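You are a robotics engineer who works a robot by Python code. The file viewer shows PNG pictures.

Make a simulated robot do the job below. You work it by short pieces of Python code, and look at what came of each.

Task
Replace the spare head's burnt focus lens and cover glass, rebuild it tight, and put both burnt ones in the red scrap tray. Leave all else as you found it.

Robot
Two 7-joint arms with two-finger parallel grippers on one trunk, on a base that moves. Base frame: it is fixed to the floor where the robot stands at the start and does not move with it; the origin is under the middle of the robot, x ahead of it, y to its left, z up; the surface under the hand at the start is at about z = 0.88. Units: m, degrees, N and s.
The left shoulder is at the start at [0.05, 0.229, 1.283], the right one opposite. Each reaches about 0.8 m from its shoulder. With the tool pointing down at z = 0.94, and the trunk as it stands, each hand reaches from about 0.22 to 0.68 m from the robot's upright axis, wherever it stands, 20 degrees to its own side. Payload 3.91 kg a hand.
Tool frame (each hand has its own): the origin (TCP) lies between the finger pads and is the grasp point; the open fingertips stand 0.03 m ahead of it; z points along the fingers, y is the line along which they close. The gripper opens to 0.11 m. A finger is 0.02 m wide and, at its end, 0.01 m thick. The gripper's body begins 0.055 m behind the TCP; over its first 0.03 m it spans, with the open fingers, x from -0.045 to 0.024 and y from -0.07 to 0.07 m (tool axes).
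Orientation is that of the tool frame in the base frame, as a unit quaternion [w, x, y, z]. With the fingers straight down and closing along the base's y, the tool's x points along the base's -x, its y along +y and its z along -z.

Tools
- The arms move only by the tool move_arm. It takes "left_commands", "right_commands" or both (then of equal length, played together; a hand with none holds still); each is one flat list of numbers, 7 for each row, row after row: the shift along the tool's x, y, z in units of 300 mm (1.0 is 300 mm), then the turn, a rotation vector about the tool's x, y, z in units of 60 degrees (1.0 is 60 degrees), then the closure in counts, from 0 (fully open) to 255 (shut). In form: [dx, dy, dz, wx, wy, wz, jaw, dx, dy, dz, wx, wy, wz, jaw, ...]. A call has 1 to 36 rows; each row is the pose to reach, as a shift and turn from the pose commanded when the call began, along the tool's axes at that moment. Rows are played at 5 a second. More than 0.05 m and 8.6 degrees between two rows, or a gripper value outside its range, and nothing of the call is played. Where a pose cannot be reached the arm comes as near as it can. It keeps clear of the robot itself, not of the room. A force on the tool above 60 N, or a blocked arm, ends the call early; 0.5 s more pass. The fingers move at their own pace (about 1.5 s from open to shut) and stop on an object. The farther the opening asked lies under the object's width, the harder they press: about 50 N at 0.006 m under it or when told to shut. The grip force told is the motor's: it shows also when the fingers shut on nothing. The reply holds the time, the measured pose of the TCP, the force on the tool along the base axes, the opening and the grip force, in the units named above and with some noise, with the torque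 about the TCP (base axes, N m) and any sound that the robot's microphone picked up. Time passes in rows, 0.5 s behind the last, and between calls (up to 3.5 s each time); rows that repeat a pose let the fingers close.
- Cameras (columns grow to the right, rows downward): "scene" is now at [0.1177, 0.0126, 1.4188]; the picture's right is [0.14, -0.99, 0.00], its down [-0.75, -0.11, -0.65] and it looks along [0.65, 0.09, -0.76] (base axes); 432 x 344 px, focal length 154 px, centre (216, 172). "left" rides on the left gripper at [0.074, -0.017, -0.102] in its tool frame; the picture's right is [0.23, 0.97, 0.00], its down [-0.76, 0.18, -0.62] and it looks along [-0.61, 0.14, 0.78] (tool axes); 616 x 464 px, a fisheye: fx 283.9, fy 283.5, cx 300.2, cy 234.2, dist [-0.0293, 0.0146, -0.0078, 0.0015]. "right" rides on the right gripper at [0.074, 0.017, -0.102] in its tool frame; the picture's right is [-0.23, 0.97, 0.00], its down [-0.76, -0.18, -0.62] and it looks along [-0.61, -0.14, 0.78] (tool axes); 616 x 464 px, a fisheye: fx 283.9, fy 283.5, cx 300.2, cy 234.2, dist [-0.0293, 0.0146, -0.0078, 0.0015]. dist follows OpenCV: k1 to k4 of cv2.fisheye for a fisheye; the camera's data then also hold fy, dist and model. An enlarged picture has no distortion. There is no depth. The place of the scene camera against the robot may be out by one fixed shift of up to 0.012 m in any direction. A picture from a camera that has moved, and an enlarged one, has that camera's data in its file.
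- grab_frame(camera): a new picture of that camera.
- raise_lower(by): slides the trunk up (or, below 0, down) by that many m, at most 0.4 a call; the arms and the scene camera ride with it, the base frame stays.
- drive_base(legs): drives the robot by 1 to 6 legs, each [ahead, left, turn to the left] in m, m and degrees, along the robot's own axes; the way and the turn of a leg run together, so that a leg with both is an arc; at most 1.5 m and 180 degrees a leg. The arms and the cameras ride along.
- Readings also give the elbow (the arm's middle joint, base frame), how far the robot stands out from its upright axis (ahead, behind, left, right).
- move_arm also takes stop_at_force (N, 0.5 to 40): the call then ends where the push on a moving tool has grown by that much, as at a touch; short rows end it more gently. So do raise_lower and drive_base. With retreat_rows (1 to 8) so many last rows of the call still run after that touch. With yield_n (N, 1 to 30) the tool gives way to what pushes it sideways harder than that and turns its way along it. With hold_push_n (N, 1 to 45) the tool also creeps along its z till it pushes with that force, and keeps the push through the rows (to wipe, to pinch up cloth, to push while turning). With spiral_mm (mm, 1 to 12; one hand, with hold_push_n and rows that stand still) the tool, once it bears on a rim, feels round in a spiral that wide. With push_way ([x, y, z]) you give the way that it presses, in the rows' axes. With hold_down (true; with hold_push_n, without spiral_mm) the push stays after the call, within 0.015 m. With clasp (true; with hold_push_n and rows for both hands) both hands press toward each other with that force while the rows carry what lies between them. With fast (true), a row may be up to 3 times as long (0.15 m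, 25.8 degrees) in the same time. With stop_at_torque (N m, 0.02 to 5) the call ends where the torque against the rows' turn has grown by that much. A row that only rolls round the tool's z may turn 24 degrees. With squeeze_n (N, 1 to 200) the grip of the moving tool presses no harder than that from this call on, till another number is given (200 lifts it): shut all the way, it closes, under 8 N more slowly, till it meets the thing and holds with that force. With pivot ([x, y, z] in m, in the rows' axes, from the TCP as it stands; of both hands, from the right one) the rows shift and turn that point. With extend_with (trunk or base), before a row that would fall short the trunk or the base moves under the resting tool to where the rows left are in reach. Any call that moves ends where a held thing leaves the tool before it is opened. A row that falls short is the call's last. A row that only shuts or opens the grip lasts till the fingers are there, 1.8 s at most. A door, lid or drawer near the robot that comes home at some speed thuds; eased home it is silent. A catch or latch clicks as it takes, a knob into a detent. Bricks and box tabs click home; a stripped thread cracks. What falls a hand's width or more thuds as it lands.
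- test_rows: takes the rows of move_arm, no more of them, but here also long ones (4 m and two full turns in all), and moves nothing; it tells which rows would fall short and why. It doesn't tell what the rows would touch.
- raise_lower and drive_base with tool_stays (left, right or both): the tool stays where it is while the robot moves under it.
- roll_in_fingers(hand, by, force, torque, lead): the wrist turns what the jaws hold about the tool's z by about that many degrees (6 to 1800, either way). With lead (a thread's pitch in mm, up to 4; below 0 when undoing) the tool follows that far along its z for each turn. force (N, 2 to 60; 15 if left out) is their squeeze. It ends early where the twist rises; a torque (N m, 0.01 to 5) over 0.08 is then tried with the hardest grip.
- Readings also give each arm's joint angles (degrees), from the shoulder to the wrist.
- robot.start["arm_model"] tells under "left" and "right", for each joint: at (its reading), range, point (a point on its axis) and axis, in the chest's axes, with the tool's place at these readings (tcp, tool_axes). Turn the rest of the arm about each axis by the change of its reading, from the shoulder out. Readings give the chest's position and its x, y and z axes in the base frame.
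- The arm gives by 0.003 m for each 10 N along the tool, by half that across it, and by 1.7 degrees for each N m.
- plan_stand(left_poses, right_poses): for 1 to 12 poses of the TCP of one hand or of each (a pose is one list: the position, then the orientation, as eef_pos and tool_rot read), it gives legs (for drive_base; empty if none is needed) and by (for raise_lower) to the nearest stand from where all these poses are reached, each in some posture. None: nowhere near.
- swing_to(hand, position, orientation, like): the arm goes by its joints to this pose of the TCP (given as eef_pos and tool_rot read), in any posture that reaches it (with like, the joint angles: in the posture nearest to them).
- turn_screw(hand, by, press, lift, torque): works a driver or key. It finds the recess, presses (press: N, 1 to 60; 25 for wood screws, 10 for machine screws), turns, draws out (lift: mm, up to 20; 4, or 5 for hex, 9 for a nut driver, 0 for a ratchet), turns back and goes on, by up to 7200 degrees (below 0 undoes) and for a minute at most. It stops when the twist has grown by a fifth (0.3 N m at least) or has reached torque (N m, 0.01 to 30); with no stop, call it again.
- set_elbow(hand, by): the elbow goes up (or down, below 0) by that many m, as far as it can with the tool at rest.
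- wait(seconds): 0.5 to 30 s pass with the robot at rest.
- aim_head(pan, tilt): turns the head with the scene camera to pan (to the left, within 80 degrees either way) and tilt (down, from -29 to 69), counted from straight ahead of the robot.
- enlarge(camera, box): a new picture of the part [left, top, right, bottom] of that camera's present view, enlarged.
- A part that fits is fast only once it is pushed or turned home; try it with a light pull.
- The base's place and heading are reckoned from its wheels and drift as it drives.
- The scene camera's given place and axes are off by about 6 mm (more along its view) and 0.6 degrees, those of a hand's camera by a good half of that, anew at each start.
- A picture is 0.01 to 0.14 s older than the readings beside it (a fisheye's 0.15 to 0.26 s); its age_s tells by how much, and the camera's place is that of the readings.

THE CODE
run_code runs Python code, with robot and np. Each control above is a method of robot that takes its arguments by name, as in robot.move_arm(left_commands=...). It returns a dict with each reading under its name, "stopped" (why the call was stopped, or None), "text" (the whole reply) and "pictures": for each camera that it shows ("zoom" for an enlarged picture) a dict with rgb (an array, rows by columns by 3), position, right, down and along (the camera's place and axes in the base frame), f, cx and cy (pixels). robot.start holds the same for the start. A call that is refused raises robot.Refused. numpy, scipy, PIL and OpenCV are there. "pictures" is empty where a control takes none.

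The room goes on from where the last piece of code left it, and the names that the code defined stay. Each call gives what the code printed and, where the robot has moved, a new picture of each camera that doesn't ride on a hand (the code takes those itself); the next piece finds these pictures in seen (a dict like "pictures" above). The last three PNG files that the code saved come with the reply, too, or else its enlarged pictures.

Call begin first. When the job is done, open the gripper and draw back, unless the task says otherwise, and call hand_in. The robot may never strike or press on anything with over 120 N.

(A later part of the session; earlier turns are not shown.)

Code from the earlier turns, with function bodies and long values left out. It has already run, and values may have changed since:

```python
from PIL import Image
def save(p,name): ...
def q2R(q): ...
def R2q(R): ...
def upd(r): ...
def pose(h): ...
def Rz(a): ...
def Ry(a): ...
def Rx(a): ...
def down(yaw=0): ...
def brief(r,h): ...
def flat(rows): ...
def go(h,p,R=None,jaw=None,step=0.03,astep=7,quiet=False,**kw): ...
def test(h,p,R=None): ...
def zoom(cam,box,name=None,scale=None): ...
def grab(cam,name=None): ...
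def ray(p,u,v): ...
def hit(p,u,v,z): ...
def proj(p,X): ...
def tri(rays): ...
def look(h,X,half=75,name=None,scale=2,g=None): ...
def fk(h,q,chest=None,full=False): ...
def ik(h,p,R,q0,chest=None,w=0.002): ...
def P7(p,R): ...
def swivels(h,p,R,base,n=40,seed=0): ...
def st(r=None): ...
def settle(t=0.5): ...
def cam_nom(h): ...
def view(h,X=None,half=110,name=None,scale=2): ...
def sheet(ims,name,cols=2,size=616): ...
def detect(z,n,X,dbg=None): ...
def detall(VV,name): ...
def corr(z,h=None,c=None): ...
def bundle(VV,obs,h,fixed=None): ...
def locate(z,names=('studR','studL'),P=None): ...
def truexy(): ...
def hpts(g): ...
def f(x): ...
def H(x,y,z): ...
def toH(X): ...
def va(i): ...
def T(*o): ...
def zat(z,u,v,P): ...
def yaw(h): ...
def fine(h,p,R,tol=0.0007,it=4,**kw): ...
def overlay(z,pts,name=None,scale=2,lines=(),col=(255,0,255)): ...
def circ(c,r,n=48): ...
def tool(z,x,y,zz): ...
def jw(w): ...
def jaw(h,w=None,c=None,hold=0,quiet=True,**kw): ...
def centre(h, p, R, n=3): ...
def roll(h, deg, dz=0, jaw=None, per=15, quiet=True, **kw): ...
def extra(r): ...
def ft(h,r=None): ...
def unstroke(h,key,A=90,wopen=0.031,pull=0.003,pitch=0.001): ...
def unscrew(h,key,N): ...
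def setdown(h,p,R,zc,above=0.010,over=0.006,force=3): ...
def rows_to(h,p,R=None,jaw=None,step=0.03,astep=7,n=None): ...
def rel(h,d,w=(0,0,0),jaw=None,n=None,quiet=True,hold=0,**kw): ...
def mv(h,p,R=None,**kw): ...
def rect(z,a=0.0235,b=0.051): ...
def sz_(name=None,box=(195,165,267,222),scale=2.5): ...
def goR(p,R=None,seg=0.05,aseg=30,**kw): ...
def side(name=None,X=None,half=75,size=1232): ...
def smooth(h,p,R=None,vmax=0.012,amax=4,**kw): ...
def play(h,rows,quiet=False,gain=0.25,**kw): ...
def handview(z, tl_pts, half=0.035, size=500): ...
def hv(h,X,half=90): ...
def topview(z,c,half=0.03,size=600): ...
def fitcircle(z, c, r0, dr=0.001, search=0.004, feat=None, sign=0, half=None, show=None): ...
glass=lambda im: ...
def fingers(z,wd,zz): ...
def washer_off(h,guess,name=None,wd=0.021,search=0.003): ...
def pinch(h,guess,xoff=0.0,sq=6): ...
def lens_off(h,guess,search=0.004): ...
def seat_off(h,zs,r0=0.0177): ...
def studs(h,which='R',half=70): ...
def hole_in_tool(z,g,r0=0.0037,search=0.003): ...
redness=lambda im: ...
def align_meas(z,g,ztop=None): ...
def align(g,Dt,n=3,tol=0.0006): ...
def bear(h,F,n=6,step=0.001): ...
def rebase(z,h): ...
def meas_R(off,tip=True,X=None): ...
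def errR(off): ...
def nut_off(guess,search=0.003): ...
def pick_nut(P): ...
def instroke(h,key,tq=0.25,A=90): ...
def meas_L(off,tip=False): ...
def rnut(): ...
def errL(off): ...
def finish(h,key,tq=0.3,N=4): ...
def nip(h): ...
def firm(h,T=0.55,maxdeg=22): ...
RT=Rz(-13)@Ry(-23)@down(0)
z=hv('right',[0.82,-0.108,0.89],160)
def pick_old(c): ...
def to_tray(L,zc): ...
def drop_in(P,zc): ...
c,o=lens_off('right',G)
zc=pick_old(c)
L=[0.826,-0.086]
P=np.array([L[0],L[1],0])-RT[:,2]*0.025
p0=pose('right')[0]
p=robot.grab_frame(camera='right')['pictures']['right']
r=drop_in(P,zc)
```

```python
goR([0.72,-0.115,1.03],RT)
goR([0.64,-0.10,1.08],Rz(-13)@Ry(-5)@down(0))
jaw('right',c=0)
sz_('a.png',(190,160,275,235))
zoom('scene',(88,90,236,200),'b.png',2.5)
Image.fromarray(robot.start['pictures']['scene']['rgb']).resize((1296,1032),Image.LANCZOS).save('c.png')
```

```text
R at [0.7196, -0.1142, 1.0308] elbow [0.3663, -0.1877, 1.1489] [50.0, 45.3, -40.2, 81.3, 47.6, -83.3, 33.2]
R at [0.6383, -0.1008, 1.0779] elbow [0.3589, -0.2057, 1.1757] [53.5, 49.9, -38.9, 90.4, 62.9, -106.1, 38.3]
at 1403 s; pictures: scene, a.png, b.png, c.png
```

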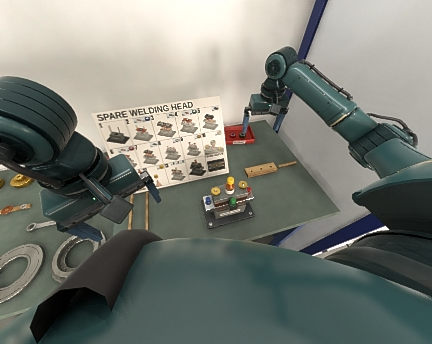

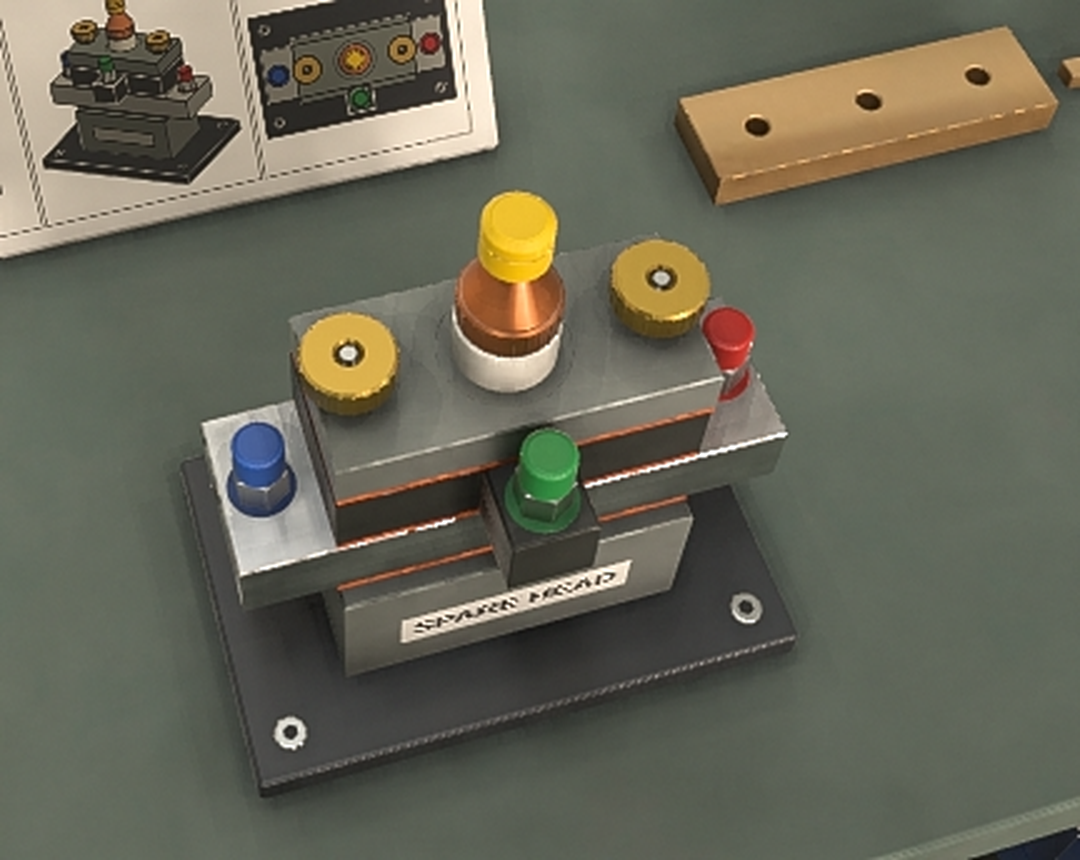

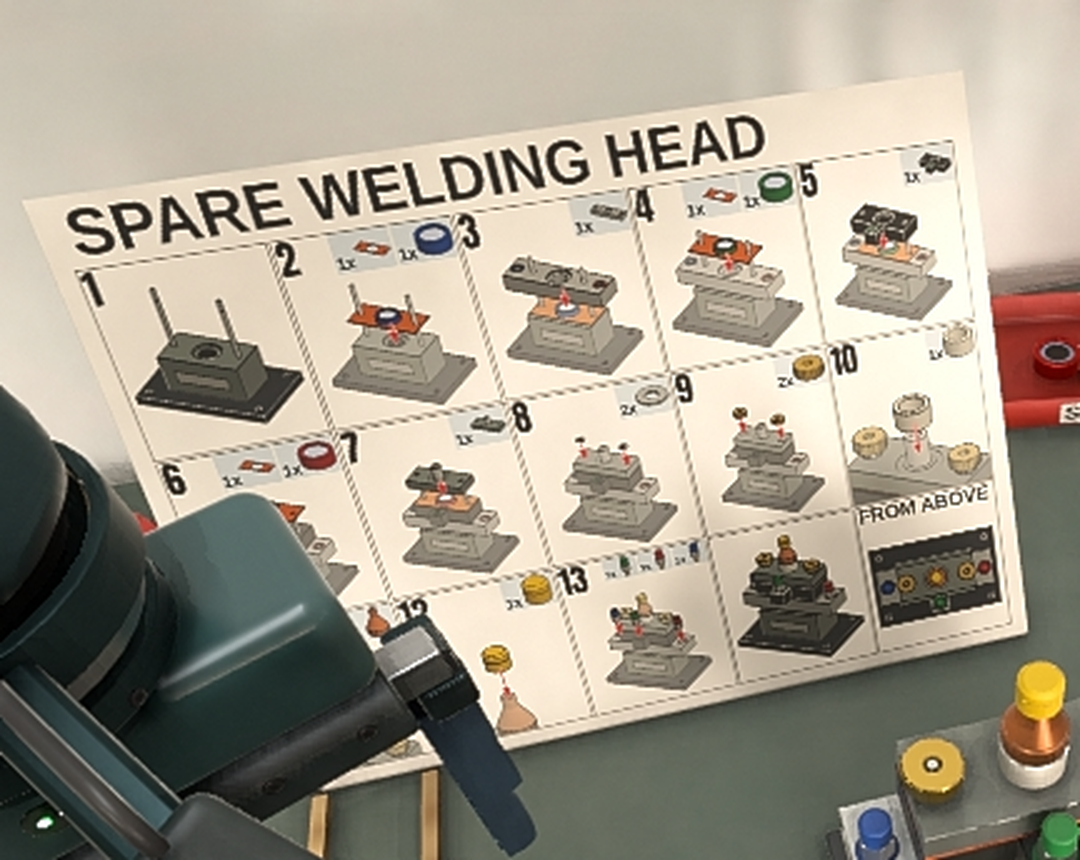

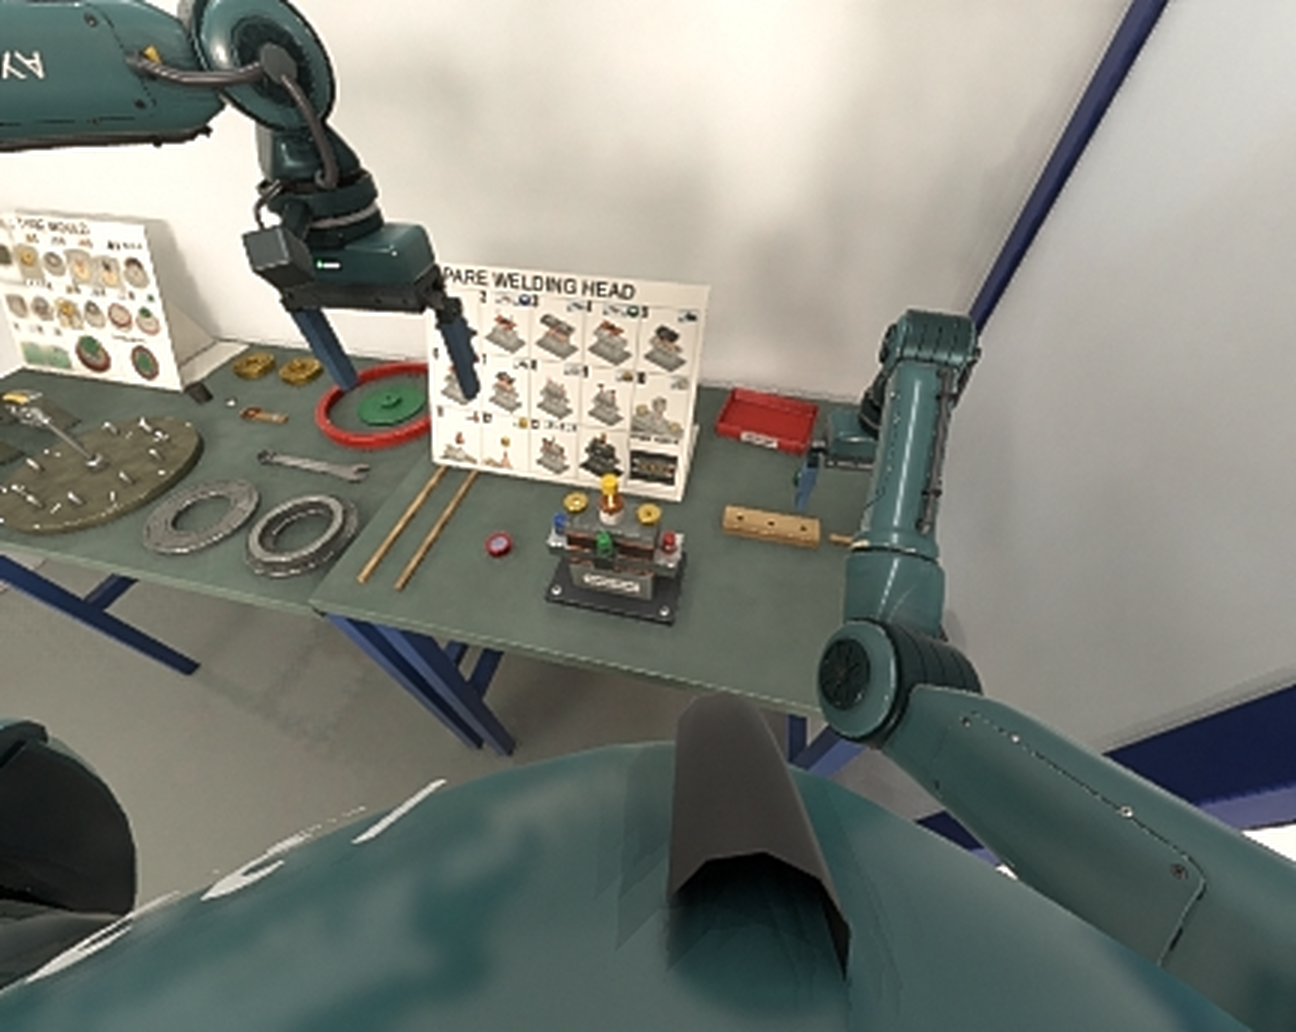

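```python
goR([0.62,-0.10,1.12],Rz(-13)@Ry(-15)@down(0))
r=robot.wait(seconds=2)
print(r['left_eef_pos'],r['right_eef_pos'],r['left_gripper_width'],r['right_gripper_width'],r['left_mean force'],r['right_mean force'])
zoom('scene',(105,105,345,262),'a.png',2.8)
```

```text
R at [0.621, -0.1006, 1.1212] elbow [0.3335, -0.2359, 1.1941] [54.2, 57.9, -39.2, 103.9, 64.5, -102.1, 44.7]
[0.4199, 0.3392, 1.1371] [0.6209, -0.1008, 1.1217] 0.1101 0.11 [-0.03, 0.06, -0.1] [0.14, -0.18, 0.19]
at 1406 s; pictures: scene, a.png
```

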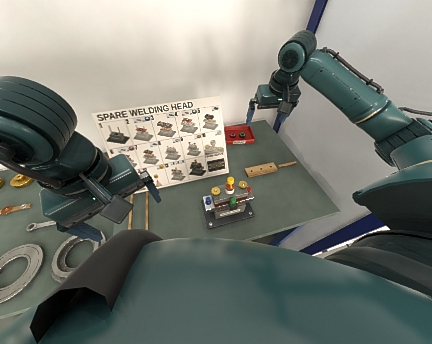

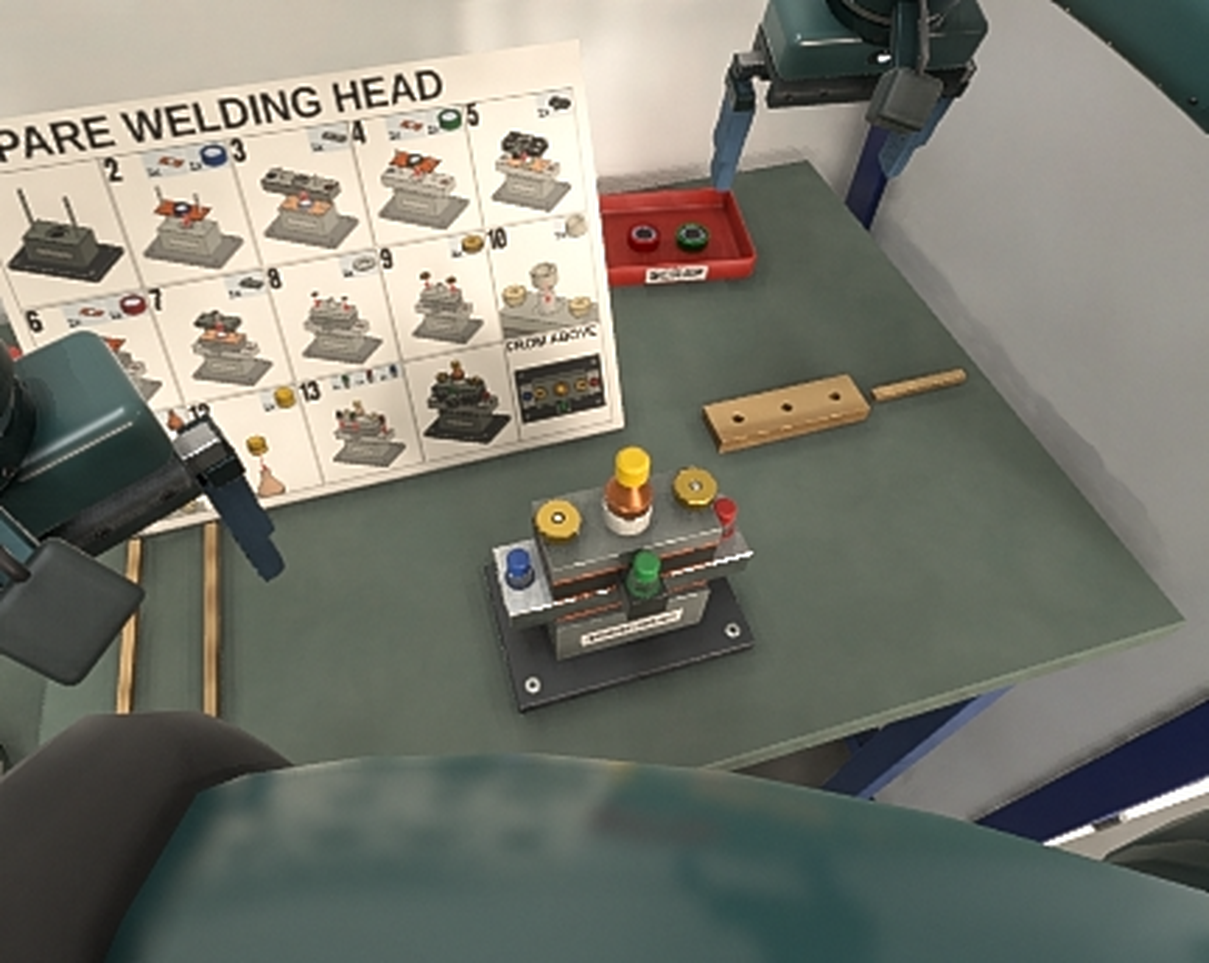

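Request:
hand_in()

```text
Handed in.
```

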